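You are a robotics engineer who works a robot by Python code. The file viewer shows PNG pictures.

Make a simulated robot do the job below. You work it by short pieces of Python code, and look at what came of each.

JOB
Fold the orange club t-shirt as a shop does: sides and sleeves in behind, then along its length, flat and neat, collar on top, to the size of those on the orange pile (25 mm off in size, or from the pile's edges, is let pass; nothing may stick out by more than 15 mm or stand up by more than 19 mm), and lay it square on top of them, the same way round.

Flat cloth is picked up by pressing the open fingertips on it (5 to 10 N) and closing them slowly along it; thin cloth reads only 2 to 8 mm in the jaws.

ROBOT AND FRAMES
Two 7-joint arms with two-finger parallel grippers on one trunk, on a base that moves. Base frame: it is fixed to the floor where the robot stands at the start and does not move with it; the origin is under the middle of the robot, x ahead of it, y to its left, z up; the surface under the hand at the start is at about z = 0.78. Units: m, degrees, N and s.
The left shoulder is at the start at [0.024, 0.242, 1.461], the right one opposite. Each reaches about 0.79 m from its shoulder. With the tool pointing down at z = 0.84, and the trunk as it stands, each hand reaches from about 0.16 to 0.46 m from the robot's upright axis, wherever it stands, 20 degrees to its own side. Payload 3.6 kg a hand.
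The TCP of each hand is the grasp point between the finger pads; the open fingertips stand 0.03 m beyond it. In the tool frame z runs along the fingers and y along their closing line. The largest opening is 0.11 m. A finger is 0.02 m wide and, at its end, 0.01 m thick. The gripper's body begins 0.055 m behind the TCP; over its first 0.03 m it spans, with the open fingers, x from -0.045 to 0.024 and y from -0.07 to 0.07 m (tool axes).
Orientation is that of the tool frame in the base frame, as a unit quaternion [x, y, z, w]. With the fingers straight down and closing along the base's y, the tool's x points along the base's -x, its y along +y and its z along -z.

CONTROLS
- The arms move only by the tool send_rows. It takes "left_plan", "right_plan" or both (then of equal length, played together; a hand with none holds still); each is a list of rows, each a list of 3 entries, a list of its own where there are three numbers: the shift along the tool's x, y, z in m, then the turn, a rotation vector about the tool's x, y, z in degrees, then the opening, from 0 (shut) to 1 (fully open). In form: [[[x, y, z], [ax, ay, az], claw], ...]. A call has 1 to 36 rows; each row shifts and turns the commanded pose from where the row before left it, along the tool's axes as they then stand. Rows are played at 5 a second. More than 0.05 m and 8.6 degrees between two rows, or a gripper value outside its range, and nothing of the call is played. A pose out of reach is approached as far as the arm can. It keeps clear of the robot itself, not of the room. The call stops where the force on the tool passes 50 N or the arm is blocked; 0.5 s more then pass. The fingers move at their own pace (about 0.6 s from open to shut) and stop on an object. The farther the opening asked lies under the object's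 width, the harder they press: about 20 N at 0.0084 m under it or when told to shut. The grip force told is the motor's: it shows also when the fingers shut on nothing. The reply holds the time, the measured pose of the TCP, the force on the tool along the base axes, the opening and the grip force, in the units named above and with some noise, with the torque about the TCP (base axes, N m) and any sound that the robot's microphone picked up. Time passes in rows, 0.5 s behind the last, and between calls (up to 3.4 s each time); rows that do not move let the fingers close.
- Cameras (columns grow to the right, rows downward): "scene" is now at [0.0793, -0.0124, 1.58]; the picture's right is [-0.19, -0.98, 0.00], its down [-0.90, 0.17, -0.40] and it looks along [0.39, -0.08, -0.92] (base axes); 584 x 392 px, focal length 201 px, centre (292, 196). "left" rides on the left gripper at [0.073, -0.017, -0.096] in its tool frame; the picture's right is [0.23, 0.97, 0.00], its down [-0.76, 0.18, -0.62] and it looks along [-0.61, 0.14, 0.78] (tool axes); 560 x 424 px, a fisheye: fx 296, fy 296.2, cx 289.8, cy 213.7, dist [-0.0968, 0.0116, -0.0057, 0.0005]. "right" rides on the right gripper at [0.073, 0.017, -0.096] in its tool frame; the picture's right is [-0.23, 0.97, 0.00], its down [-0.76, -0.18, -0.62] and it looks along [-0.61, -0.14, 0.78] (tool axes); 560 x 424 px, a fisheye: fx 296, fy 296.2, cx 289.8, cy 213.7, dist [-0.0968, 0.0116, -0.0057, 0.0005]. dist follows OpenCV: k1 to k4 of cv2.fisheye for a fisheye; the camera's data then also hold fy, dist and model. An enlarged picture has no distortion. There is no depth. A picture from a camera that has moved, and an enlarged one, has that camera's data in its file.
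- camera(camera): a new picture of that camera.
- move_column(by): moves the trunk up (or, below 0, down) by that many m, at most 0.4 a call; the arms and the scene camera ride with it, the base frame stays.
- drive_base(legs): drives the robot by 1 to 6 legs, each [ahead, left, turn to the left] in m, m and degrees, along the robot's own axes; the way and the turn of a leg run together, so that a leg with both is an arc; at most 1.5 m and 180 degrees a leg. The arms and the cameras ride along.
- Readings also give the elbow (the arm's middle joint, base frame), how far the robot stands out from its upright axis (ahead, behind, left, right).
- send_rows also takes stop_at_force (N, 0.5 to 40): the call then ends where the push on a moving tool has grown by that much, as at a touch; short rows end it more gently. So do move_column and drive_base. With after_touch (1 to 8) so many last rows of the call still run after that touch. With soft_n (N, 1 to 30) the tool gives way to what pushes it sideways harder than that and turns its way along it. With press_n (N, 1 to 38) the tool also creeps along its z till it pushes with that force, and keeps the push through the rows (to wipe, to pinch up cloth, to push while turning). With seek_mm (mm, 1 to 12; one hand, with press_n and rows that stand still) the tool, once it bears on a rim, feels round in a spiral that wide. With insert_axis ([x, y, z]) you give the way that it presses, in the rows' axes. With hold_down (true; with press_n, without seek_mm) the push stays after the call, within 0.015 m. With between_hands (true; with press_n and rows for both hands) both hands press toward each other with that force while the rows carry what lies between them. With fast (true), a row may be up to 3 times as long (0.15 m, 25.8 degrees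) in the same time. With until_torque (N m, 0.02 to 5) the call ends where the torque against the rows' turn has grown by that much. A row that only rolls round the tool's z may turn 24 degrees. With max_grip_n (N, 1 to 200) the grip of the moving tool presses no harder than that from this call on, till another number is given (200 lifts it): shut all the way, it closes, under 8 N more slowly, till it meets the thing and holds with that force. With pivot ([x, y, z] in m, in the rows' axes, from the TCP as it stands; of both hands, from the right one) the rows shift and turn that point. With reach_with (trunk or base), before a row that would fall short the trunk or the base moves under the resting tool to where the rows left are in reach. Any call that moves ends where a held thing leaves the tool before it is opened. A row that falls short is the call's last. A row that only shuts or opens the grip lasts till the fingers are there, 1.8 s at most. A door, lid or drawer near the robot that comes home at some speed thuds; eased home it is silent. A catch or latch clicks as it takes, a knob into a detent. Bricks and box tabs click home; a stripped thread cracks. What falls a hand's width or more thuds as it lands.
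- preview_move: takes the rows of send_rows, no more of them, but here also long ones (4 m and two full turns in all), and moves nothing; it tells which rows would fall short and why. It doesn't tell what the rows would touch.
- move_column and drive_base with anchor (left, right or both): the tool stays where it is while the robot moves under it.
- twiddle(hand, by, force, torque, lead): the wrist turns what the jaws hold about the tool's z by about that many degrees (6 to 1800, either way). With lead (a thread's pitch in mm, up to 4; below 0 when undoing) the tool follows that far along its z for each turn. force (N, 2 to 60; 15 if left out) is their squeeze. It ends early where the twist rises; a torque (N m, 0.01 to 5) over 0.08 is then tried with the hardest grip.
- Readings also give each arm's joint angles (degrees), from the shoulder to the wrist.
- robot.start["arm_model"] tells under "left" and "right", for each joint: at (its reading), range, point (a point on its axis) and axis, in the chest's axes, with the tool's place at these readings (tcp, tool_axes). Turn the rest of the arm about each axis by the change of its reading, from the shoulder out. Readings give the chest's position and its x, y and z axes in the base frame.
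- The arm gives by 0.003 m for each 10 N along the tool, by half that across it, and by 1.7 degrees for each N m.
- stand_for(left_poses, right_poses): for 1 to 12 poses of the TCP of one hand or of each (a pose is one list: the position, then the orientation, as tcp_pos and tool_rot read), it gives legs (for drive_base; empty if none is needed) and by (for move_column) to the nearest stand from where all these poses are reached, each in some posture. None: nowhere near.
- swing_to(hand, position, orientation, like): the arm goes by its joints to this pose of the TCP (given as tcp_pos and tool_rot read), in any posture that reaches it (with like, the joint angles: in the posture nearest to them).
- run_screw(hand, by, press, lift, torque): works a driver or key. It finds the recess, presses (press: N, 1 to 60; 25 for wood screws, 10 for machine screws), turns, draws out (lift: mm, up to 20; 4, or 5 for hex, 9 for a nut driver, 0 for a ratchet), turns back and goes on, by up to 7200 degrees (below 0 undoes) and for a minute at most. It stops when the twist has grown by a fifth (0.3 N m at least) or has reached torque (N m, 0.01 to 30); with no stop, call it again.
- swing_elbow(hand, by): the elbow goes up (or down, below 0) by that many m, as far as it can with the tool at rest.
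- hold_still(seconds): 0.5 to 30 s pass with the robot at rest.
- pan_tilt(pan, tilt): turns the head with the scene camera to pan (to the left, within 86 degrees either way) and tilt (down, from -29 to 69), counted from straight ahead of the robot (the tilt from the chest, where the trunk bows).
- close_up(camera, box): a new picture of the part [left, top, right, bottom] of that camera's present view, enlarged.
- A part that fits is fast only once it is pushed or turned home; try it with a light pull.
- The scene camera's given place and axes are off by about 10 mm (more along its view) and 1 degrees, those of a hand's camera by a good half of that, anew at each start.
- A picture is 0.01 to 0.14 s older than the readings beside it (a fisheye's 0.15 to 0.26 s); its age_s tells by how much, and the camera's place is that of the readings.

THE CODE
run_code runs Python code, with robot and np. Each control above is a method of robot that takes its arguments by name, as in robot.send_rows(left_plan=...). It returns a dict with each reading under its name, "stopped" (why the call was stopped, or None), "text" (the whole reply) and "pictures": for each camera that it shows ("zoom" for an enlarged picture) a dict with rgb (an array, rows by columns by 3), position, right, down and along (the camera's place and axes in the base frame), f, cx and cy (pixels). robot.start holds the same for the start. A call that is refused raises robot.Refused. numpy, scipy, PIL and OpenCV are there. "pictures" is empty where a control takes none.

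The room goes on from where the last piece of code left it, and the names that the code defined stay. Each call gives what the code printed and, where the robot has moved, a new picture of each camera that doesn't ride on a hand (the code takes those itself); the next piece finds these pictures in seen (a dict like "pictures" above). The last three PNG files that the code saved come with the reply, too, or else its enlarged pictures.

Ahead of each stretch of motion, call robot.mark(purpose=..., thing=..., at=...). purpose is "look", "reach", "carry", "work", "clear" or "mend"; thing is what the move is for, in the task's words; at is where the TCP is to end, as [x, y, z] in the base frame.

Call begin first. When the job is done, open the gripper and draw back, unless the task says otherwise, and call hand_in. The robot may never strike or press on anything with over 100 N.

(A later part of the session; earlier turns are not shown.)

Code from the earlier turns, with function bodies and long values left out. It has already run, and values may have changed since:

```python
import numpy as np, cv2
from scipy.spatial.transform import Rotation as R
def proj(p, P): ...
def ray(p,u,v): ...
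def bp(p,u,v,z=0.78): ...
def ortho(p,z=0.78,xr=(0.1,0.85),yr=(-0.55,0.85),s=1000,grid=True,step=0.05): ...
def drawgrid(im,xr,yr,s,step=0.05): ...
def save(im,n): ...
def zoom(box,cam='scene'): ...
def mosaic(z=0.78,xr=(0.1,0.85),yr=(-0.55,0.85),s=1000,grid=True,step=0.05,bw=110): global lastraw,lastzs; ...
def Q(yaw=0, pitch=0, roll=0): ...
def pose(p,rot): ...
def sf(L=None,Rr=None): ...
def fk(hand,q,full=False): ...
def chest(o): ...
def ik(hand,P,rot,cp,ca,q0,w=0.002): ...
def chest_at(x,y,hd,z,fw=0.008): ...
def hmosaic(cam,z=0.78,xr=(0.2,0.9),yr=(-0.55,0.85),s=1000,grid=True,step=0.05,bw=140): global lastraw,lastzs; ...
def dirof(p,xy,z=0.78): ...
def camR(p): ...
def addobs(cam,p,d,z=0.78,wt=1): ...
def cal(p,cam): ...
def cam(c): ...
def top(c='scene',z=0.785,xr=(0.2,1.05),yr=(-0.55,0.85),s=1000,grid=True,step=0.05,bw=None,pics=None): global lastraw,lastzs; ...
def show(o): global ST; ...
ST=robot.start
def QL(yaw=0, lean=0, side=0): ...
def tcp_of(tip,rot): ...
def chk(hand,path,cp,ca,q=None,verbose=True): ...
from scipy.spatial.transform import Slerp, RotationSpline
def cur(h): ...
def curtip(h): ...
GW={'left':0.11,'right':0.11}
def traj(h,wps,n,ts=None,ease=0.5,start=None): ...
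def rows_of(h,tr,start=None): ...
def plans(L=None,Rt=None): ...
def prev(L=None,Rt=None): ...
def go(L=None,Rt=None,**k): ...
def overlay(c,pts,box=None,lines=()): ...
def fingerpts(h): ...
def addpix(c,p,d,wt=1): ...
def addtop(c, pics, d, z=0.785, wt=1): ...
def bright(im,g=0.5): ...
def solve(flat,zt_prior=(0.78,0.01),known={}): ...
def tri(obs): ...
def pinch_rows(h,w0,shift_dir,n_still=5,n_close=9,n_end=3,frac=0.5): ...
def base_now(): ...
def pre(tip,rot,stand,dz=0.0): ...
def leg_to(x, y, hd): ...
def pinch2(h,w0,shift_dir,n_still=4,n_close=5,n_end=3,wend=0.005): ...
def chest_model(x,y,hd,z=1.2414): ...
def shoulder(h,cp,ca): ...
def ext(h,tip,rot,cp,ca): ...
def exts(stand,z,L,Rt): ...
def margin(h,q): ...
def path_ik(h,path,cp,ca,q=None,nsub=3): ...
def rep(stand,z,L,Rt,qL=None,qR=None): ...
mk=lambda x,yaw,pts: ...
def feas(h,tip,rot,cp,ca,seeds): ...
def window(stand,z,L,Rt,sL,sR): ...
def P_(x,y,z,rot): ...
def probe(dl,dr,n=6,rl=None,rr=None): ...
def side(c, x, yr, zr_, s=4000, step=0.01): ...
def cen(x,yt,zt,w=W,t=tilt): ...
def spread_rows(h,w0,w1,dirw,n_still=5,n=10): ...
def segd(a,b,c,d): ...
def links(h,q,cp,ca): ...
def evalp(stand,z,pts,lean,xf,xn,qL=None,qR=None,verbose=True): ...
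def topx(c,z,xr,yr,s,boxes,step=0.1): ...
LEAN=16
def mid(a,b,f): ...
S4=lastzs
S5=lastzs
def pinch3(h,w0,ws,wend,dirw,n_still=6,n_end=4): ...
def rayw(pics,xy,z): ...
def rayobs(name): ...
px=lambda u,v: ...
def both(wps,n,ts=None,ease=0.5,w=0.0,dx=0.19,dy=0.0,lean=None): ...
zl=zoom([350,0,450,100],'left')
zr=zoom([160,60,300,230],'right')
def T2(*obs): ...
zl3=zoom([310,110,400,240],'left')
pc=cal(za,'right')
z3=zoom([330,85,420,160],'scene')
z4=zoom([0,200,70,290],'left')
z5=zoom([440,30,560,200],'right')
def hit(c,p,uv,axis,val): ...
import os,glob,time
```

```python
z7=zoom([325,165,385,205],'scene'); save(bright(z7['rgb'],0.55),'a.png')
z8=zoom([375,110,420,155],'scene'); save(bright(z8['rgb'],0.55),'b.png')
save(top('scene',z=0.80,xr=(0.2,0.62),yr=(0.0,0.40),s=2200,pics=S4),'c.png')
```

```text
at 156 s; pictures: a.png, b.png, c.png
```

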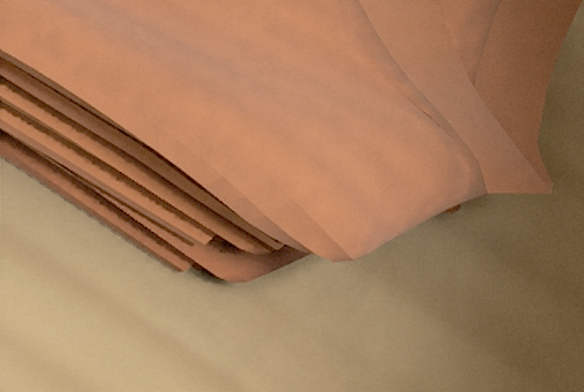

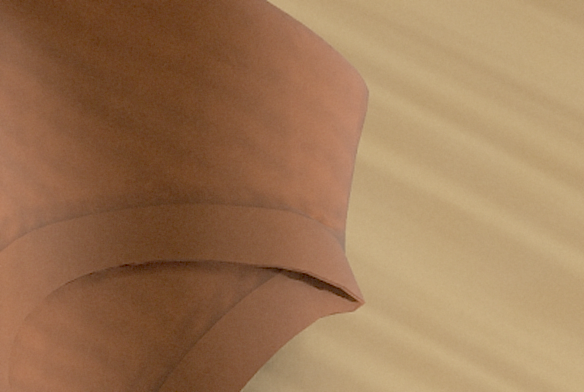

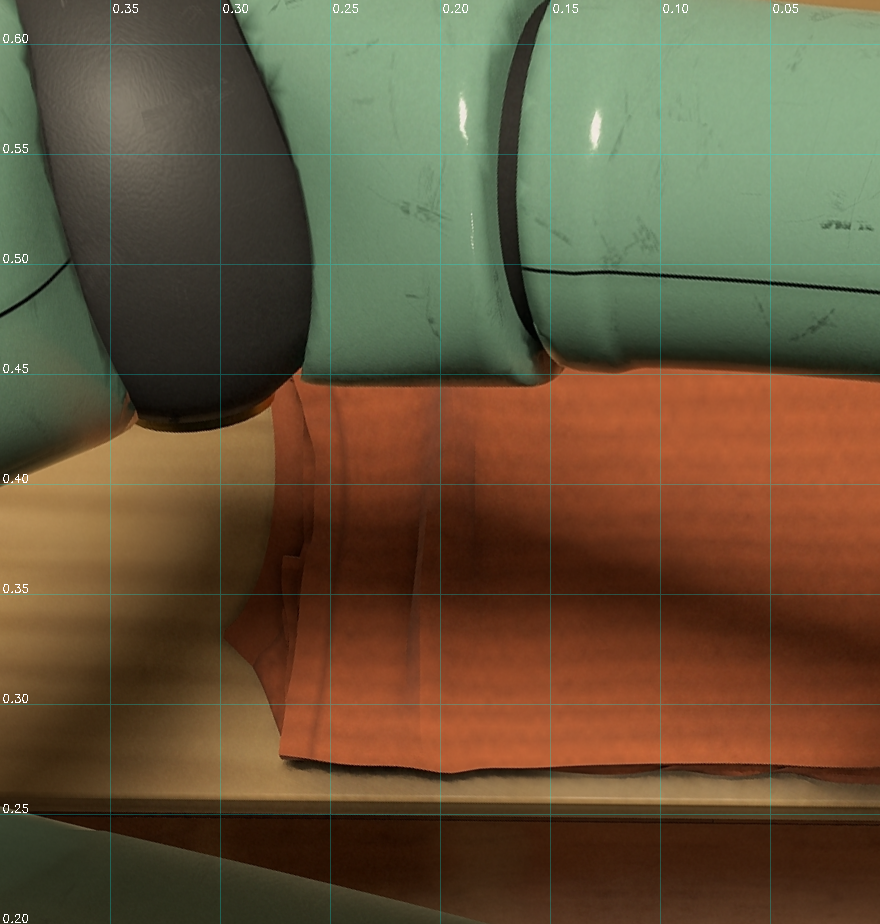

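```python
for y,z,sd in [(0.695,0.848,8),(0.695,0.848,10),(0.695,0.848,12),(0.70,0.843,12),(0.70,0.843,14)]:
    TL,TR=both([(0.558,y,z,sd)],6)
    o=prev(TL,TR); print(y,z,sd,'every row' in o['text'])
print(GW)
```

```text
left_plan 6 max step 0.0043 0.1
right_plan 6 max step 0.0044 0.04
every row is in reach
0.695 0.848 8 True
left_plan 6 max step 0.004 0.55
right_plan 6 max step 0.0042 0.5
every row is in reach
0.695 0.848 10 True
left_plan 6 max step 0.0038 1.02
right_plan 6 max step 0.004 0.97
every row is in reach
0.695 0.848 12 True
left_plan 6 max step 0.0053 1.02
right_plan 6 max step 0.0055 0.97
every row is in reach
0.7 0.843 12 True
left_plan 6 max step 0.0051 1.5
right_plan 6 max step 0.0053 1.44
every row is in reach
0.7 0.843 14 True
{'left': np.float64(0.0), 'right': np.float64(0.0)}
at 156 s; pictures: scene
```

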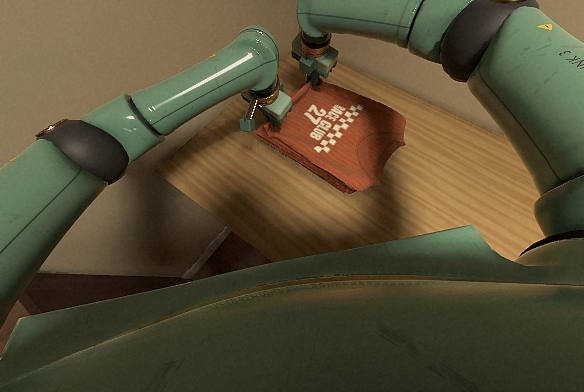

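```python
import io,contextlib
def okp(TL,TR):
    with contextlib.redirect_stdout(io.StringIO()):
        o=prev(TL,TR)
    return 'every row' in o['text']
for sd in (0,4,8,12,16,20):
    res=[]
    for y in (0.69,0.70,0.71,0.72,0.73,0.74):
        TL,TR=both([(0.558,y,0.84,sd)],8)
        res.append((int(okp(TL,None)),int(okp(None,TR))))
    print(sd,res)
```

```text
0 [(1, 1), (1, 1), (1, 1), (1, 0), (1, 0), (1, 0)]
4 [(1, 1), (1, 1), (1, 1), (1, 1), (1, 0), (1, 0)]
8 [(1, 1), (1, 1), (1, 1), (1, 1), (1, 1), (1, 0)]
12 [(1, 1), (1, 1), (1, 1), (1, 1), (1, 1), (1, 1)]
16 [(1, 1), (1, 1), (1, 1), (1, 1), (1, 1), (1, 1)]
20 [(1, 1), (1, 1), (1, 1), (1, 1), (1, 1), (1, 1)]
at 156 s; pictures: scene
```

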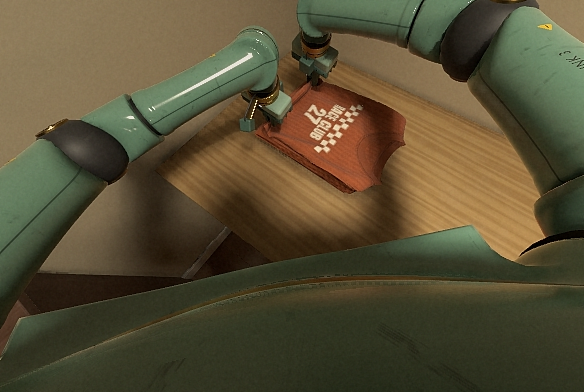

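```python
for sd in (-4,-8,-12,-16,-20,-25):
    res=[]
    for y in (0.69,0.695,0.70,0.705,0.71):
        TL,TR=both([(0.558,y,0.842,sd)],10)
        res.append((int(okp(TL,None)),int(okp(None,TR))))
    print(sd,res)
print(ST['text'] if 'text' in ST else ST.keys())
```

```text
-4 [(1, 1), (1, 1), (1, 1), (1, 0), (1, 0)]
-8 [(1, 0), (1, 1), (1, 0), (1, 0), (1, 0)]
-12 [(1, 0), (1, 0), (1, 0), (1, 0), (1, 0)]
-16 [(1, 0), (1, 0), (1, 0), (1, 0), (1, 0)]
-20 [(1, 0), (1, 0), (1, 0), (1, 0), (1, 0)]
-25 [(1, 0), (1, 0), (1, 0), (1, 0), (1, 0)]
clock: 156.1
left_tcp_pos: [0.55, 0.6731, 0.879]
left_tool_rot: [0.01, 0.988, 0.066, 0.137]
left_contact_force: [0.7, -0.9, -1.4]
left_wrist_torque: [-0.08, -0.09, -0.04]
left_gripper_width: 0.0073
left_finger_force: 18.5
left_joint angles: [74.8, 4.5, -74.1, 79.7, 82.3, -104.1, 54.6]
left_elbow: [0.2241, 0.7399, 1.0339]
right_tcp_pos: [0.7394, 0.6723, 0.8792]
right_tool_rot: [0.988, -0.01, 0.14, -0.068]
right_contact_force: [-0.2, -0.6, 0.5]
right_wrist_torque: [-0.09, 0.08, -0.01]
right_gripper_width: 0.0066
right_finger_force: 16.6
right_joint angles: [92.8, 18.6, -97.3, 56.9, 97.0, -82.9, -65.5]
right_elbow: [0.632, 0.368, 1.1189]
left joints allow a turn about the tool's z of: [220.0, -120.0]
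right joints allow a turn about the tool's z of: [240.0, -100.0]
trunk travel left (down, up): [-0.276, 0.487]
robot x, y, heading: [0.1389, 0.31, 46.1]
stands out: [0.71, 0.31, 0.31, 0.38]
chest position: [0.1836, 0.3537, 1.1623]
chest axes: [[0.6821, 0.7111, -0.1707], [-0.7216, 0.6923, 0.0002], [0.1183, 0.1231, 0.9853]]
head pan, tilt: [-10.8, 66.3]
at 156 s; pictures: scene
```

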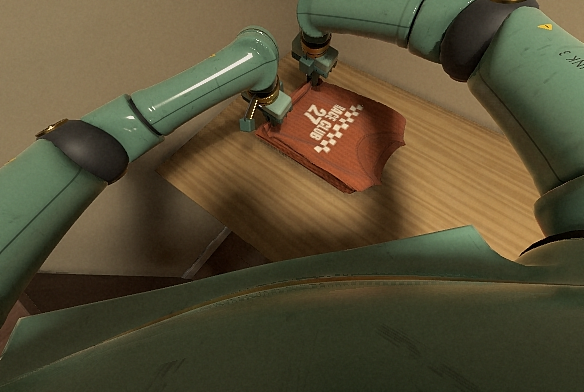

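```python
TL,TR=both([(0.558,0.696,0.846,-3)],7)
print(okp(TL,TR))
robot.mark(purpose='carry',thing='orange club t-shirt',at=[0.55,0.697,0.875])
o=go(TL,TR)
pl=cam('left'); pr=cam('right')
im=top('scene',z=0.825,xr=(0.42,0.9),yr=(0.28,0.82),s=2000,step=0.05)
save(im,'a.png')
save(np.hstack([bright(pl['rgb'],0.7),bright(pr['rgb'],0.7)]),'b.png')
```

```text
True
left_plan 7 max step 0.0053 2.26
right_plan 7 max step 0.0054 2.31
stopped: None
  clock 158.8;  left_tcp_pos [0.5494, 0.6968, 0.8751];  left_tool_rot [-0.004, 0.989, -0.022, 0.143];  left_contact_force [0.7, -0.6, -0.7];  left_gripper_width 0.0073;  left_finger_force 18.1;  left_joint angles [73.0, 7.1, -68.3, 74.4, 88.0, -98.5, 44.1];  left_elbow [0.21, 0.7479, 1.0301];  right_tcp_pos [0.7399, 0.6954, 0.8749];  right_tool_rot [0.99, 0.003, 0.139, 0.021];  right_contact_force [-1.4, -0.1, 1.0];  right_gripper_width 0.0066;  right_finger_force 16.9;  right_joint angles [88.8, -5.9, -80.9, 11.8, 89.3, -91.7, -86.2];  right_elbow [0.5369, 0.4601, 1.1069];  left joints allow a turn about the tool's z of [210.0, -130.0];  right joints allow a turn about the tool's z of [260.0, -90.0];  trunk travel left (down, up) [-0.276, 0.487];  robot x, y, heading [0.1389, 0.31, 46.1];  stands out [0.74, 0.31, 0.33, 0.3];  chest position [0.183, 0.3535, 1.164];  head pan, tilt [-10.8, 66.3];
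tips [0.5579 0.6955 0.8464] [0.7482 0.6942 0.8461]
at 159 s; pictures: scene, a.png, b.png
```

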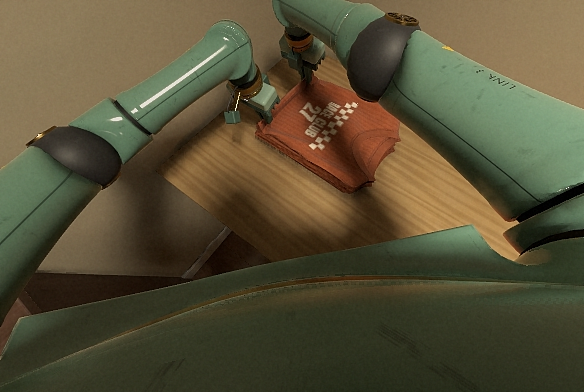

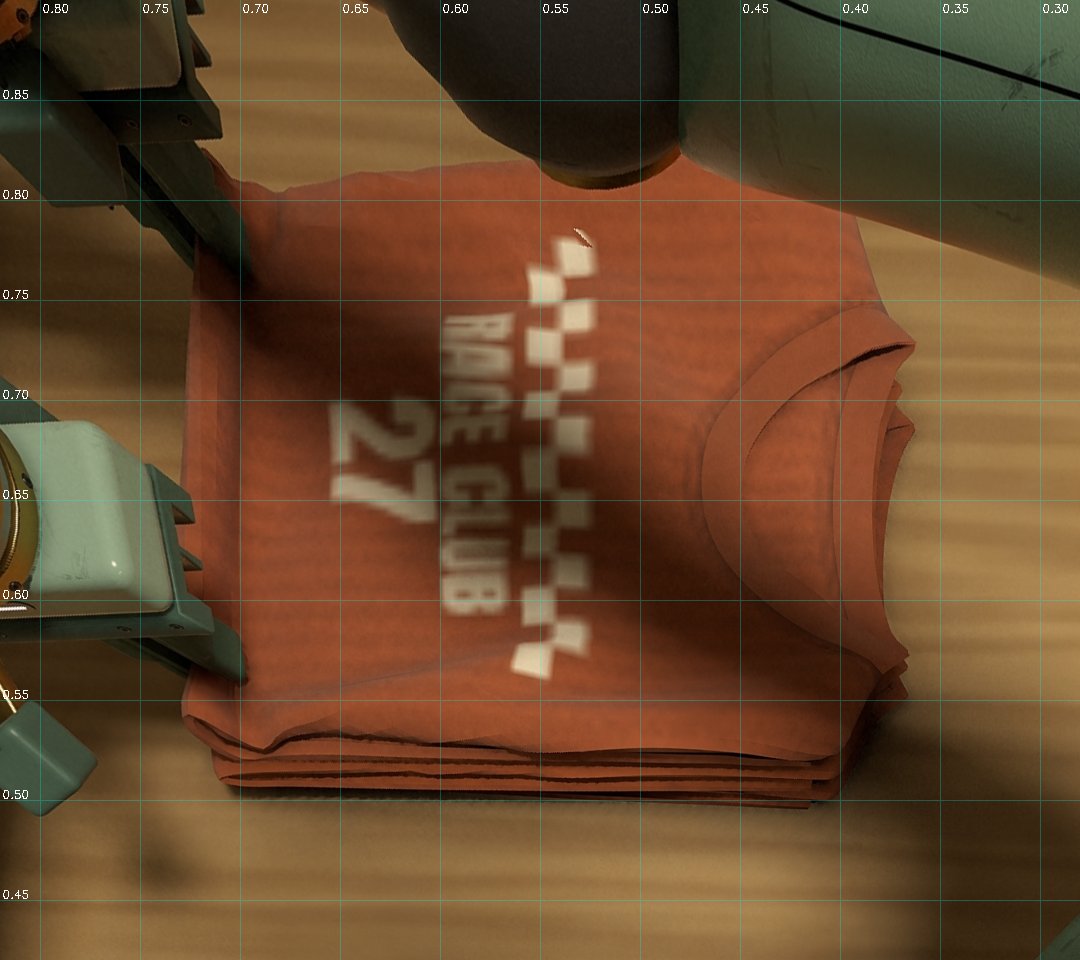

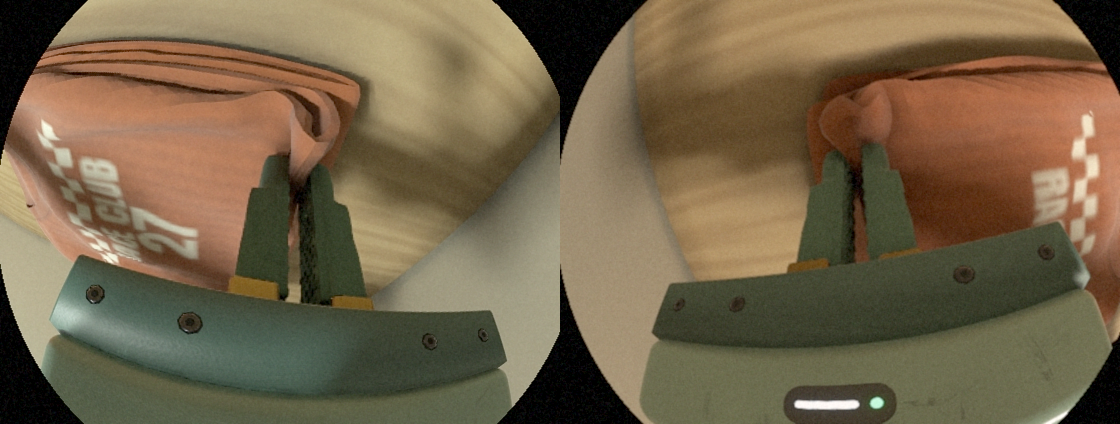

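```python
def openpath(h,x,yaw,y_in,z_in,sd0,sd1,w0,w1,n,dy=0.0,dz=0.0):
    out=[]
    for k in range(1,n+1):
        s=k/n; s=s-0.4*np.sin(2*np.pi*s)/(2*np.pi)
        w=w0+(w1-w0)*s; sd=sd0+(sd1-sd0)*s; r_=QL(yaw,LEAN,sd)
        yy=r_.as_matrix()[:,1]; yy=yy*np.sign(yy[1])
        tip=np.array([x,y_in+dy*s,z_in+dz*s])+yy*w/2
        out.append((tcp_of(tip,r_),r_,w))
    return out
TL=openpath('left',0.558,0,0.692,0.8464,-3,9,0.007,0.055,8)
TR=openpath('right',0.748,180,0.691,0.8461,-3,9,0.007,0.055,8)
print(okp(TL,TR), TL[-1][0], TR[-1][0])
```

```text
True [0.54973088 0.7146502  0.87918476] [0.73973088 0.7136502  0.87888476]
at 159 s; pictures: scene
```

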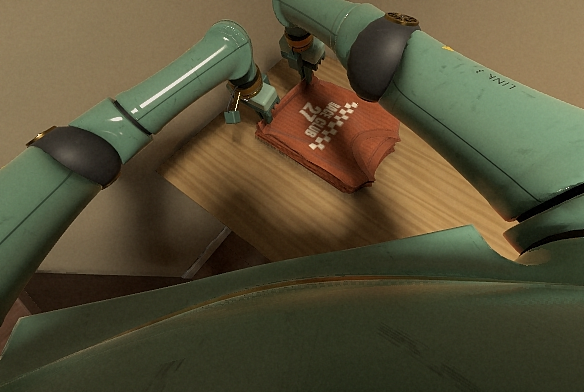

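```python
robot.mark(purpose='clear',thing='orange club t-shirt',at=[0.55,0.715,0.879])
o=go(TL,TR)
pl=cam('left'); pr=cam('right')
im=top('scene',z=0.825,xr=(0.42,0.9),yr=(0.28,0.82),s=2000,step=0.05)
save(im,'a.png')
save(np.hstack([bright(pl['rgb'],0.7),bright(pr['rgb'],0.7)]),'b.png')
```

```text
left_plan 8 max step 0.0031 2.04
right_plan 8 max step 0.0031 2.04
stopped: None
  clock 161.0;  left_tcp_pos [0.5499, 0.7149, 0.8793];  left_tool_rot [0.01, 0.988, 0.078, 0.136];  left_contact_force [-0.2, 0.1, -1.7];  left_gripper_width 0.0548;  left_finger_force 0.0;  left_joint angles [75.2, 6.5, -72.5, 75.8, 81.2, -101.9, 47.9];  left_elbow [0.2162, 0.7482, 1.0389];  right_tcp_pos [0.7401, 0.7138, 0.8781];  right_tool_rot [0.988, -0.012, 0.137, -0.075];  right_contact_force [0.0, -0.2, 0.0];  right_gripper_width 0.0554;  right_finger_force 0.1;  right_joint angles [86.4, 6.4, -79.1, 35.9, 86.1, -86.4, -75.6];  right_elbow [0.5871, 0.417, 1.0938];  left joints allow a turn about the tool's z of [220.0, -150.0];  right joints allow a turn about the tool's z of [250.0, -90.0];  trunk travel left (down, up) [-0.277, 0.486];  robot x, y, heading [0.1389, 0.31, 46.1];  stands out [0.75, 0.31, 0.32, 0.32];  chest position [0.1832, 0.3536, 1.1641];  head pan, tilt [-10.8, 66.3];
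tips [0.558  0.7194 0.8508] [0.7483 0.7181 0.8496]
at 161 s; pictures: scene, a.png, b.png
```

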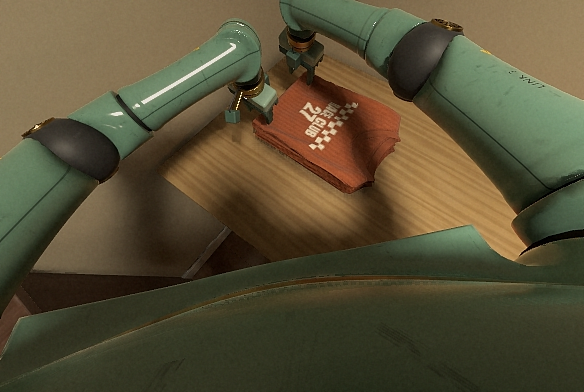

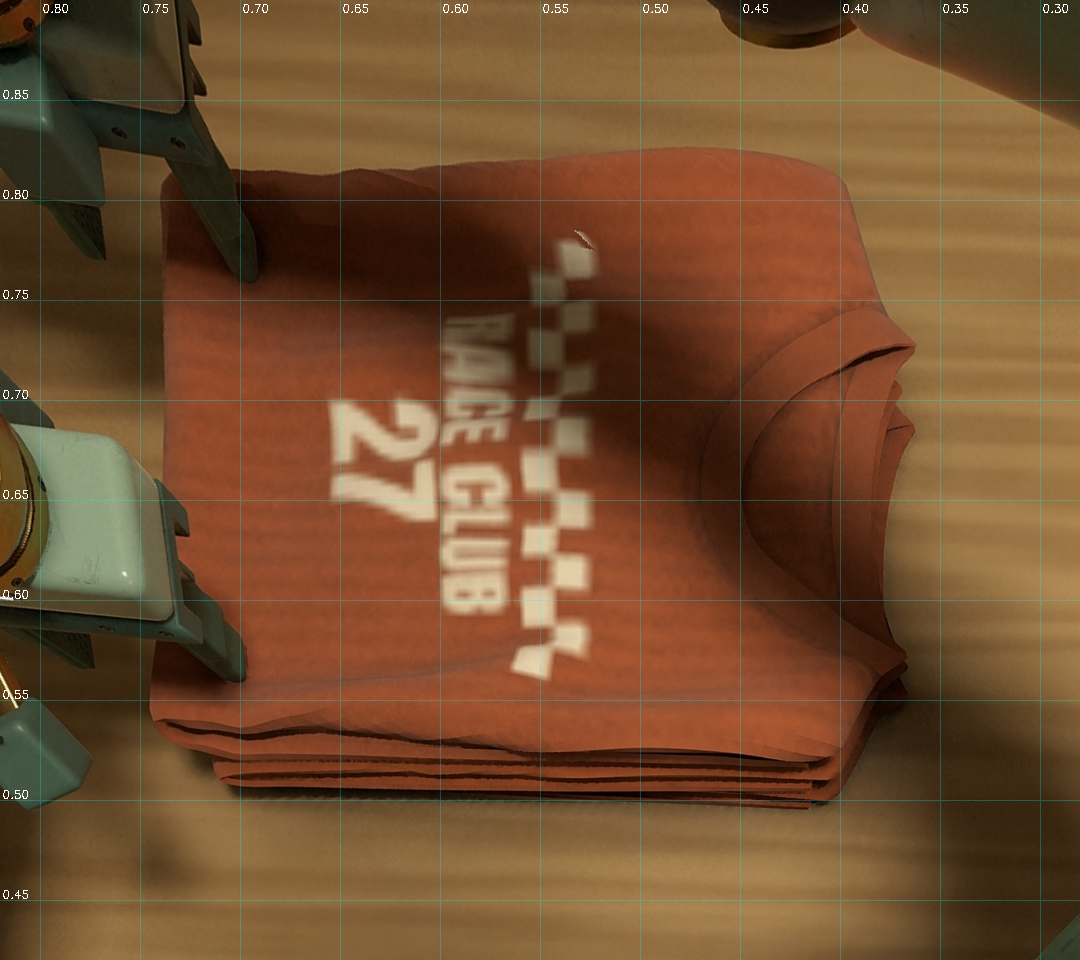

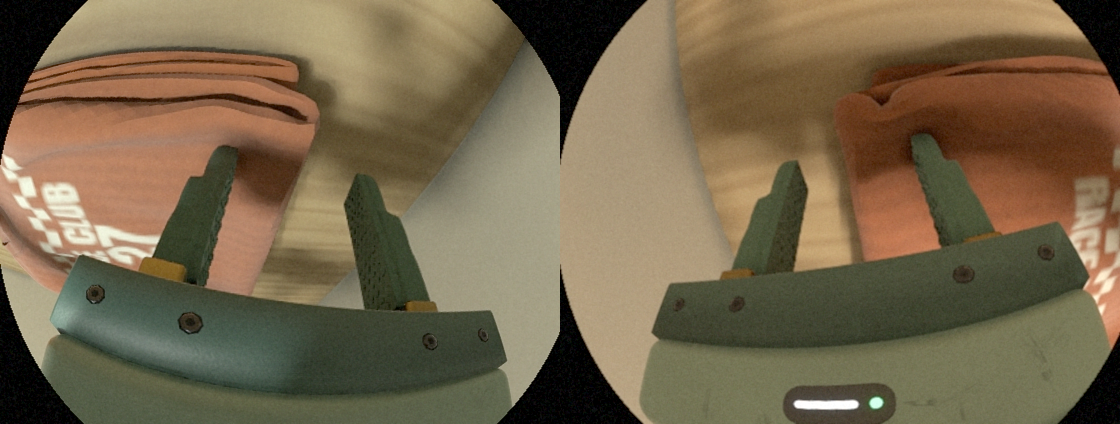

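```python
za=zoom([230,30,350,150],'left'); zb=zoom([250,40,370,160],'right'); zc=zoom([245,110,290,150],'scene')
save(bright(za['rgb'],0.7),'a.png'); save(bright(zb['rgb'],0.5),'b.png'); save(bright(zc['rgb'],0.5),'c.png')
print(cal(za,'left')['position'],cal(zb,'right')['position'])
```

```text
[0.45928537 0.68665585 0.94027251] [0.7767158  0.68611761 0.98821485]
at 161 s; pictures: a.png, b.png, c.png
```

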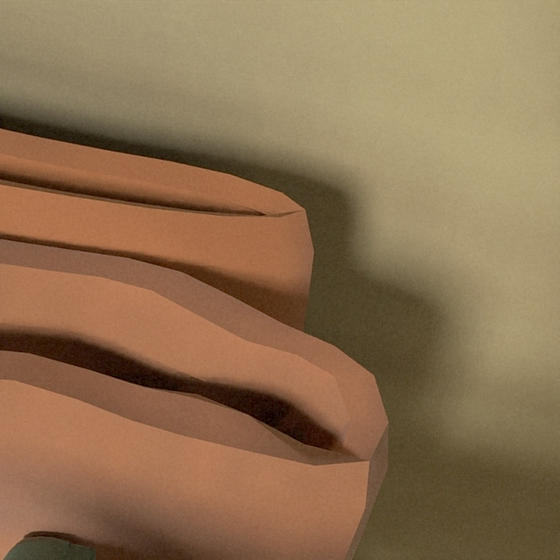

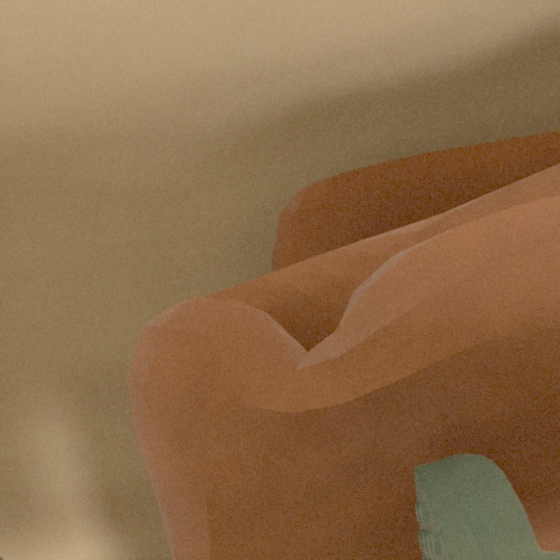

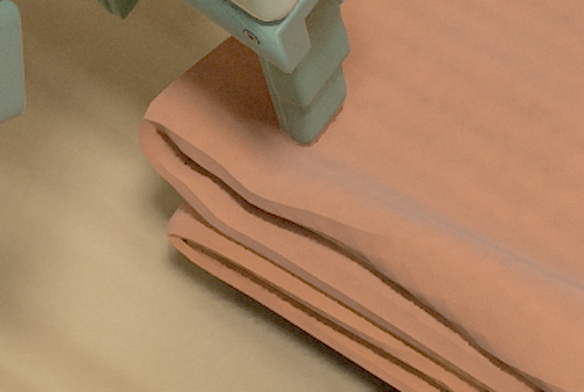

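```python
print('pile corner',T2(('left',za,(305,209)),('scene',zc,(168,233))))
print('my corner top',T2(('left',za,(369,461)),('scene',zc,(143,120))))
print('my corner outer',T2(('left',za,(388,425)),('scene',zc,(139,136))))
for uv in [(305,209),(314,255),(305,325)]: print('pile end L',[hit('left',za,uv,2,z) for z in (0.80,0.81,0.82)])
for uv in [(388,425),(385,470),(355,555)]: print('my end L',[hit('left',za,uv,2,z) for z in (0.82,0.83,0.84)])
for uv in [(280,215),(272,268),(400,160),(550,132)]: print('pile R',[hit('right',zb,uv,2,z) for z in (0.80,0.81,0.82)])
for uv in [(130,380),(172,555),(145,328),(200,297),(400,228)]: print('my R',[hit('right',zb,uv,2,z) for z in (0.82,0.83,0.84)])
```

```text
pile corner (array([0.5144, 0.7141, 0.8194]), [0.4, 0.4])
my corner top (array([0.5165, 0.716 , 0.8617]), [0.4, 0.4])
my corner outer (array([0.517 , 0.7194, 0.8539]), [0.9, 0.9])
pile end L [array([0.5237, 0.7184, 0.8   ]), array([0.5192, 0.7161, 0.81  ]), array([0.5146, 0.7139, 0.82  ])]
pile end L [array([0.5296, 0.7212, 0.8   ]), array([0.5246, 0.7187, 0.81  ]), array([0.5196, 0.7163, 0.82  ])]
pile end L [array([0.5401, 0.7225, 0.8   ]), array([0.5343, 0.7199, 0.81  ]), array([0.5285, 0.7174, 0.82  ])]
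my end L [array([0.5412, 0.7327, 0.82  ]), array([0.5344, 0.7289, 0.83  ]), array([0.5276, 0.7251, 0.84  ])]
my end L [array([0.5488, 0.7347, 0.82  ]), array([0.5414, 0.7307, 0.83  ]), array([0.5339, 0.7267, 0.84  ])]
my end L [array([0.5656, 0.735 , 0.82  ]), array([0.5568, 0.731 , 0.83  ]), array([0.548, 0.727, 0.84 ])]
pile R [array([0.7923, 0.7069, 0.8   ]), array([0.7915, 0.7058, 0.81  ]), array([0.7906, 0.7047, 0.82  ])]
pile R [array([0.7849, 0.7097, 0.8   ]), array([0.7845, 0.7084, 0.81  ]), array([0.784 , 0.7072, 0.82  ])]
pile R [array([0.7954, 0.6871, 0.8   ]), array([0.7944, 0.6871, 0.81  ]), array([0.7934, 0.687 , 0.82  ])]
pile R [array([0.7936, 0.6649, 0.8   ]), array([0.7927, 0.666 , 0.81  ]), array([0.7918, 0.6672, 0.82  ])]
my R [array([0.7734, 0.7323, 0.82  ]), array([0.7736, 0.7296, 0.83  ]), array([0.7738, 0.7268, 0.84  ])]
my R [array([0.7449, 0.7321, 0.82  ]), array([0.7468, 0.7294, 0.83  ]), array([0.7487, 0.7266, 0.84  ])]
my R [array([0.7803, 0.7281, 0.82  ]), array([0.7801, 0.7256, 0.83  ]), array([0.7798, 0.7231, 0.84  ])]
my R [array([0.7826, 0.7186, 0.82  ]), array([0.7823, 0.7167, 0.83  ]), array([0.7819, 0.7148, 0.84  ])]
my R [array([0.7849, 0.6882, 0.82  ]), array([0.7845, 0.6881, 0.83  ]), array([0.784, 0.688, 0.84 ])]
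at 161 s; pictures: none, as the robot has not moved
```

```python
def sideP(c,pics,x,yr,zr_,s=3000,step=0.01):
    ys=np.arange(yr[1],yr[0],-1/s); zs=np.arange(zr_[1],zr_[0],-1/s); Z,Y=np.meshgrid(zs,ys,indexing='ij')
    P=np.stack([np.full_like(Y,x),Y,Z],-1); acc=np.zeros(Y.shape+(3,)); w=np.zeros(Y.shape)
    for i,q in enumerate(pics):
        m=proj(cal(q,c),P).astype(np.float32); H,W=q['rgb'].shape[:2]
        ww=np.clip(np.minimum(np.minimum(m[...,0],W-1-m[...,0]),np.minimum(m[...,1],H-1-m[...,1])),0,40)
        if i==0: ww=ww*1e-4
        acc+=cv2.remap(q['rgb'],m[...,0],m[...,1],cv2.INTER_LINEAR)*ww[...,None]; w+=ww
    return drawgrid(bright((acc/np.maximum(w,1e-9)[...,None]).astype(np.uint8),0.65),zr_,yr,s,step)
top('scene',z=0.825,xr=(0.48,0.85),yr=(0.33,0.76)); SP=lastzs
top('left',z=0.825,xr=(0.48,0.85),yr=(0.33,0.76)); LP=lastzs
top('right',z=0.825,xr=(0.48,0.85),yr=(0.33,0.76)); RP=lastzs
A=sideP('scene',SP,0.517,(0.35,0.75),(0.775,0.885)); B=sideP('left',LP,0.517,(0.35,0.75),(0.775,0.885))
save(np.vstack([A,B]),'a.png')
```

```text
at 161 s; pictures: a.png
```

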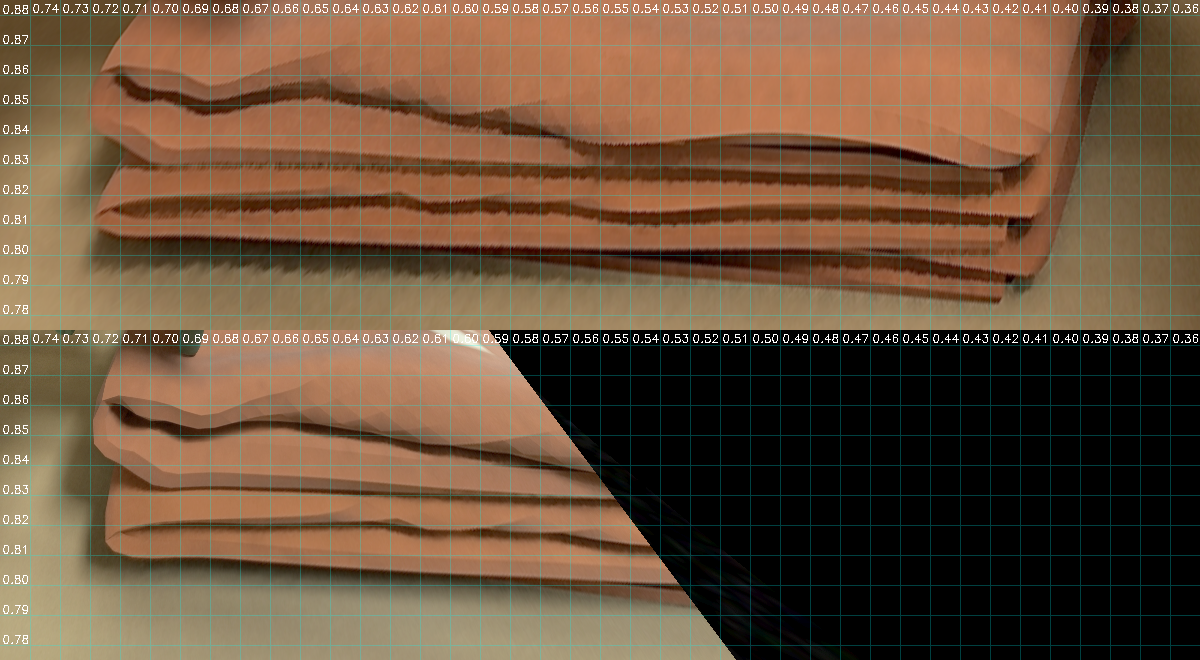

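```python
xr=(0.5,0.83); yr=(0.36,0.75)
ims=[top(c,z=0.835,xr=xr,yr=yr,s=1500,pics=P_,step=0.05) for c,P_ in (('scene',SP),('left',LP),('right',RP))]
save(np.hstack([bright(i,0.65) for i in ims]),'a.png')
def sweep(cA,PA,cB,PB,x,y,hw=0.018,zs=np.arange(0.81,0.875,0.002)):
    best=[]
    for z in zs:
        a=top(cA,z=z,xr=(x-hw,x+hw),yr=(y-hw,y+hw),s=1500,grid=False,pics=PA)[...,1].astype(np.float32)
        b=top(cB,z=z,xr=(x-hw,x+hw),yr=(y-hw,y+hw),s=1500,grid=False,pics=PB)[...,1].astype(np.float32)
        a=cv2.GaussianBlur(a,(0,0),1.5); b=cv2.GaussianBlur(b,(0,0),1.5)
        a-=a.mean(); b-=b.mean(); best.append((a*b).sum()/np.sqrt((a*a).sum()*(b*b).sum()+1e-9))
    k=int(np.argmax(best)); return round(float(zs[k]),3),round(float(best[k]),2)
for x,y in [(0.565,0.545),(0.6,0.54),(0.6,0.575),(0.64,0.575),(0.65,0.62),(0.68,0.62),(0.68,0.575),(0.72,0.575),(0.72,0.535),(0.75,0.535)]:
    print(x,y,'L',sweep('scene',SP,'left',LP,x,y),'R',sweep('scene',SP,'right',RP,x,y))
```

```text
0.565 0.545 L (0.846, 0.55) R (0.874, 0.42)
0.6 0.54 L (0.844, 0.86) R (0.844, 0.43)
0.6 0.575 L (0.844, 0.78) R (0.862, 0.36)
0.64 0.575 L (0.846, 0.84) R (0.85, 0.12)
0.65 0.62 L (0.84, 0.69) R (0.87, 0.59)
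0.68 0.62 L (0.856, 0.62) R (0.818, 0.37)
0.68 0.575 L (0.87, 0.51) R (0.844, 0.39)
0.72 0.575 L (0.832, 0.64) R (0.844, 0.87)
0.72 0.535 L (0.874, 0.59) R (0.844, 0.62)
0.75 0.535 L (0.856, 0.63) R (0.842, 0.8)
at 161 s; pictures: a.png
```

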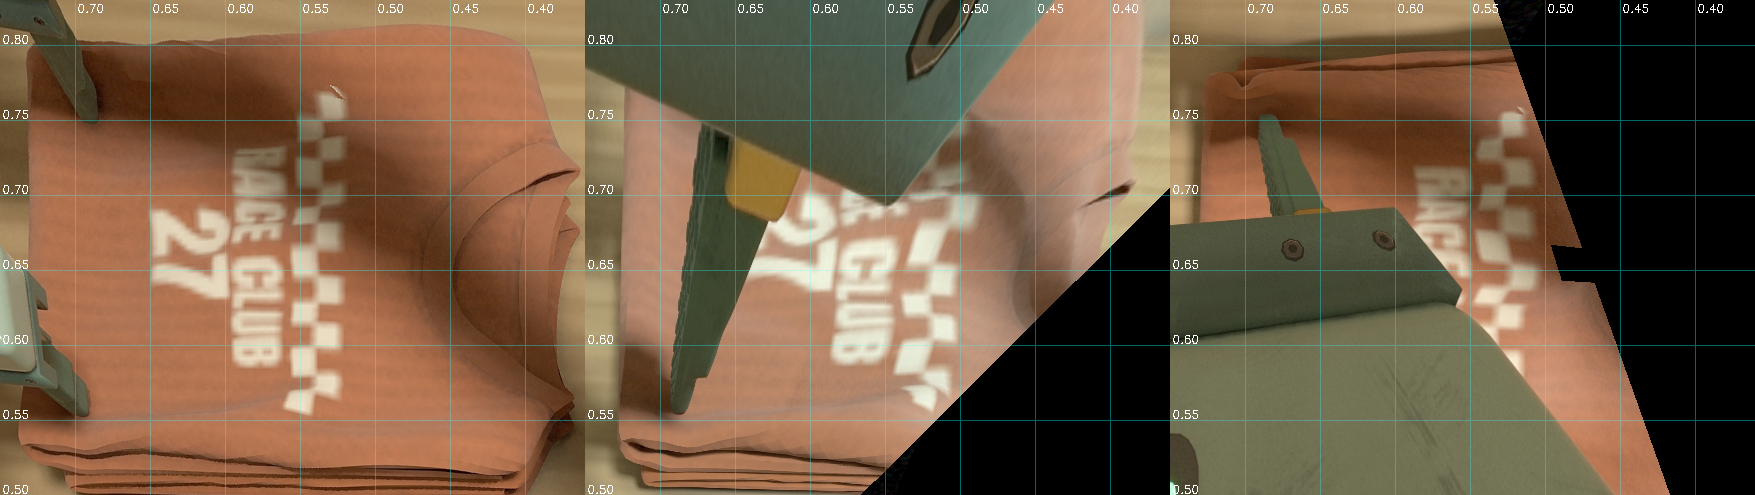

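```python
def patpath(h,yaw,x,y,zdown,lean,w,zup=0.875,n=12,sd=0):
    t0=curtip(h); p0,r0,_=cur(h); r1=QL(yaw,lean,sd)
    sl=Slerp([0,1],R.concatenate([r0,r1]))
    d=np.array([x,y,0])-np.array([t0[0],t0[1],0])
    if t0[2]<zup-0.005:
        wps=[([t0[0]+0.08*d[0],t0[1]+0.08*d[1],zup-0.004],sl(0.15),GW[h]),([x-0.05*d[0],y-0.05*d[1],zup],r1,w),([x,y,zdown],r1,w)]; ts=[0.27,0.64,1]
    else:
        wps=[([x-0.05*d[0],y-0.05*d[1],zup],r1,w),([x,y,zdown],r1,w)]; ts=[0.5,1]
    return traj(h,wps,n,ts=ts,ease=0.4)
for ln in (4,7,10,13,16):
    TR=patpath('right',180,0.768,0.67,0.834,ln,0.045,n=14); TL=patpath('left',0,0.533,0.675,0.834,ln,0.045,n=14)
    print(ln,okp(TL,None),okp(None,TR))
```

```text
4 True False
7 True False
10 True True
13 True True
16 True True
at 161 s; pictures: scene
```

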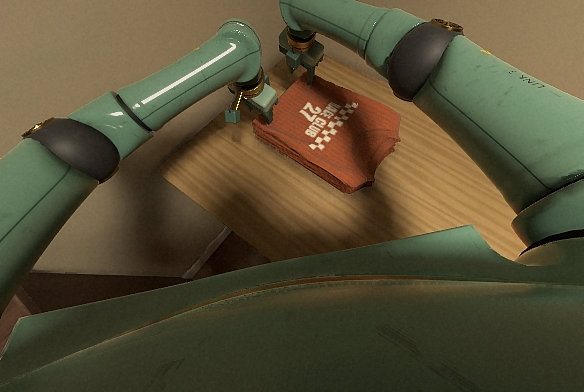

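```python
TR=patpath('right',180,0.767,0.67,0.836,13,0.045,n=11); TL=patpath('left',0,0.533,0.675,0.836,6,0.045,n=11)
print(okp(TL,TR))
robot.mark(purpose='work',thing='orange club t-shirt: press the folded end flat',at=[0.53,0.675,0.86])
o=go(TL,TR)
def still(h,n): return [[[0,0,0],[0,0,0],float(GW[h]/0.11)] for _ in range(n)]
o=robot.send_rows(left_plan=still('left',6),right_plan=still('right',6),press_n=6); show(o); print(curtip('left'),curtip('right'))
pl=cam('left'); pr=cam('right')
save(np.hstack([bright(pl['rgb'],0.7),bright(pr['rgb'],0.7)]),'b.png')
im=top('scene',z=0.835,xr=(0.46,0.86),yr=(0.33,0.79),s=2000,step=0.05); save(im,'a.png')
```

```text
True
left_plan 11 max step 0.0177 3.85
right_plan 11 max step 0.0188 2.66
stopped: None
  clock 164.0;  left_tcp_pos [0.5294, 0.6757, 0.8665];  left_tool_rot [-0.001, 0.999, 0.0, 0.053];  left_contact_force [-0.4, 0.3, 1.8];  left_gripper_width 0.0445;  left_finger_force 0.1;  left_joint angles [75.1, 3.7, -72.8, 72.7, 95.6, -110.1, 53.1];  left_elbow [0.227, 0.7368, 1.0379];  right_tcp_pos [0.7605, 0.6696, 0.8655];  right_tool_rot [0.993, 0.003, 0.117, -0.003];  right_contact_force [0.0, 0.2, 1.6];  right_gripper_width 0.0442;  right_finger_force 0.0;  right_joint angles [85.5, 8.0, -77.2, 32.6, 89.2, -94.7, -79.8];  right_elbow [0.5929, 0.4089, 1.0902];  left joints allow a turn about the tool's z of [220.0, -120.0];  right joints allow a turn about the tool's z of [250.0, -90.0];  trunk travel left (down, up) [-0.277, 0.486];  robot x, y, heading [0.1389, 0.31, 46.1];  stands out [0.74, 0.31, 0.31, 0.33];  chest position [0.1827, 0.3534, 1.1642];  head pan, tilt [-10.8, 66.3];
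tips [0.5326 0.6757 0.8367] [0.7675 0.6698 0.8363]
stopped: None
  clock 165.4;  left_tcp_pos [0.5294, 0.6753, 0.8646];  left_tool_rot [-0.001, 0.999, 0.0, 0.054];  left_contact_force [-0.7, 0.0, 4.6];  left_mean force [-0.61, 0.2, 3.35];  left_gripper_width 0.0445;  left_finger_force 0.1;  left_joint angles [74.9, 3.6, -72.9, 72.5, 95.2, -109.7, 52.8];  left_elbow [0.2271, 0.7369, 1.037];  right_tcp_pos [0.7611, 0.6698, 0.8631];  right_tool_rot [0.993, 0.002, 0.117, -0.003];  right_contact_force [-0.2, 0.0, 4.4];  right_mean force [0.06, 0.27, 2.93];  right_gripper_width 0.0444;  right_finger_force 0.2;  right_joint angles [85.3, 7.3, -77.1, 31.0, 88.8, -93.8, -80.9];  right_elbow [0.59, 0.4119, 1.0891];  left joints allow a turn about the tool's z of [220.0, -120.0];  right joints allow a turn about the tool's z of [250.0, -90.0];  trunk travel left (down, up) [-0.277, 0.486];  robot x, y, heading [0.1389, 0.31, 46.1];  stands out [0.74, 0.31, 0.31, 0.32];  chest position [0.1823, 0.3531, 1.1639];  head pan, tilt [-10.8, 66.3];
[0.53263379 0.67530324 0.8347748 ] [0.76807224 0.66999283 0.83392208]
at 165 s; pictures: scene, b.png, a.png
```

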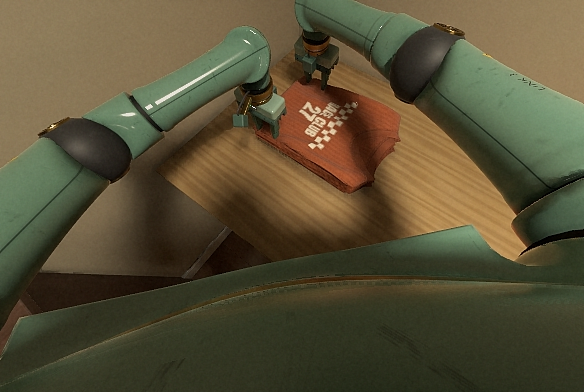

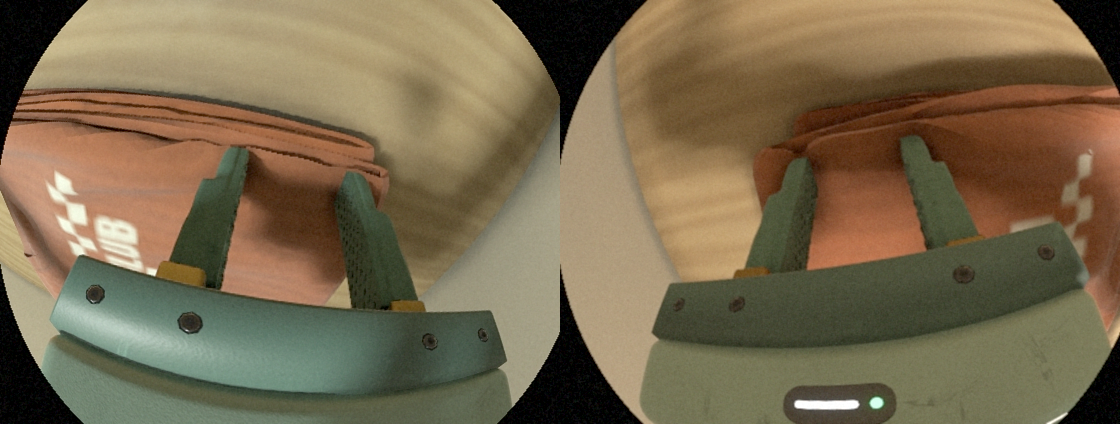

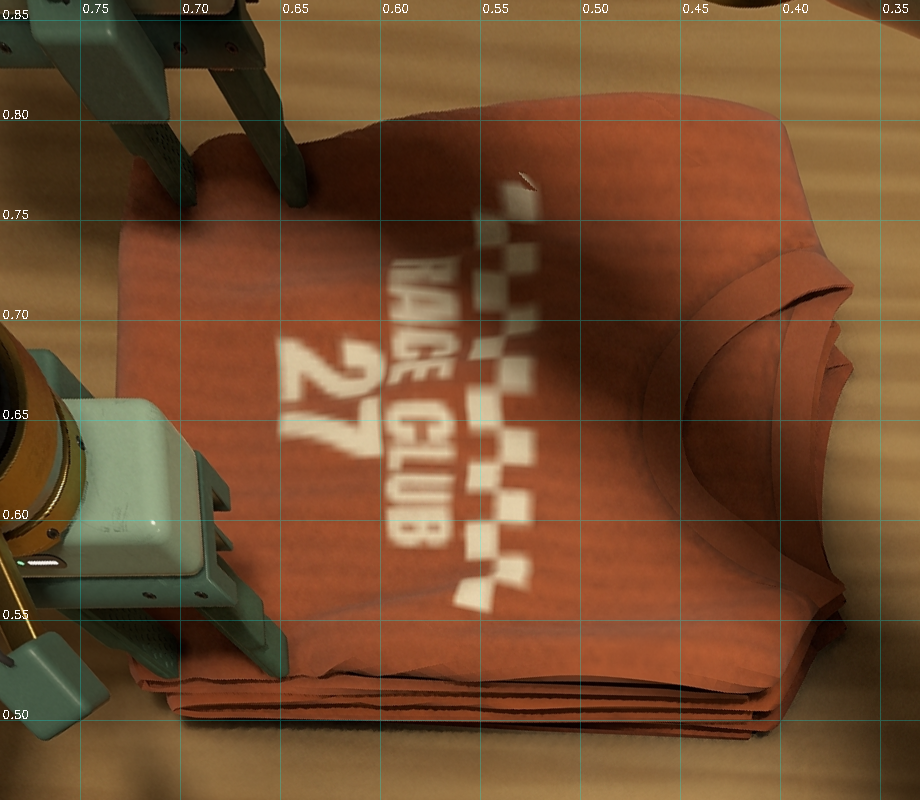

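```python
TL=traj('left',[([0.531,0.675,0.865],QL(0,6,0),0.045),([0.527,0.665,0.895],QL(0,6,0),0.045)],9,ts=[0.4,1],ease=0.4)
TR=traj('right',[([0.767,0.668,0.868],QL(180,13,0),0.045),([0.770,0.60,0.89],QL(180,10,0),0.045),([0.773,0.475,0.885],QL(180,3,0),0.045)],9,ts=[0.28,0.55,1],ease=0.3)
print(okp(TL,TR))
robot.mark(purpose='reach',thing='orange club t-shirt: raised far shoulder',at=[0.772,0.475,0.915])
o=go(TL,TR)
pl=cam('left'); pr=cam('right')
save(np.hstack([bright(pl['rgb'],0.7),bright(pr['rgb'],0.7)]),'b.png')
im=top('scene',z=0.835,xr=(0.46,0.86),yr=(0.33,0.79),s=2000,step=0.05); save(im,'a.png'); SP2=lastzs
top('left',z=0.825,xr=(0.48,0.85),yr=(0.33,0.76)); LP2=lastzs
A=sideP('scene',SP2,0.517,(0.35,0.75),(0.775,0.885)); B=sideP('left',LP2,0.517,(0.35,0.75),(0.775,0.885))
save(np.vstack([A,B]),'c.png')
```

```text
True
left_plan 9 max step 0.0095 0.07
right_plan 9 max step 0.0446 2.12
stopped: None
  clock 167.8;  left_tcp_pos [0.5245, 0.6654, 0.9218];  left_tool_rot [0.0, 0.999, 0.001, 0.053];  left_contact_force [0.3, -0.1, -0.5];  left_gripper_width 0.0445;  left_finger_force 0.1;  left_joint angles [81.1, 4.8, -73.0, 78.6, 105.0, -116.8, 61.6];  left_elbow [0.2299, 0.7501, 1.0689];  right_tcp_pos [0.7727, 0.4752, 0.9128];  right_tool_rot [1.0, 0.001, 0.025, -0.001];  right_contact_force [0.4, 0.0, 0.0];  right_gripper_width 0.0442;  right_finger_force 0.2;  right_joint angles [80.8, 50.5, -71.9, 85.1, 111.5, -111.7, -65.1];  right_elbow [0.678, 0.1972, 1.0979];  left joints allow a turn about the tool's z of [240.0, -150.0];  right joints allow a turn about the tool's z of [240.0, -110.0];  trunk travel left (down, up) [-0.277, 0.486];  robot x, y, heading [0.1389, 0.3101, 46.1];  stands out [0.61, 0.31, 0.31, 0.54];  chest position [0.1835, 0.3536, 1.1639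];  head pan, tilt [-10.8, 66.3];
tips [0.5277 0.6655 0.892 ] [0.7742 0.4753 0.8828]
at 168 s; pictures: scene, b.png, a.png, c.png
```

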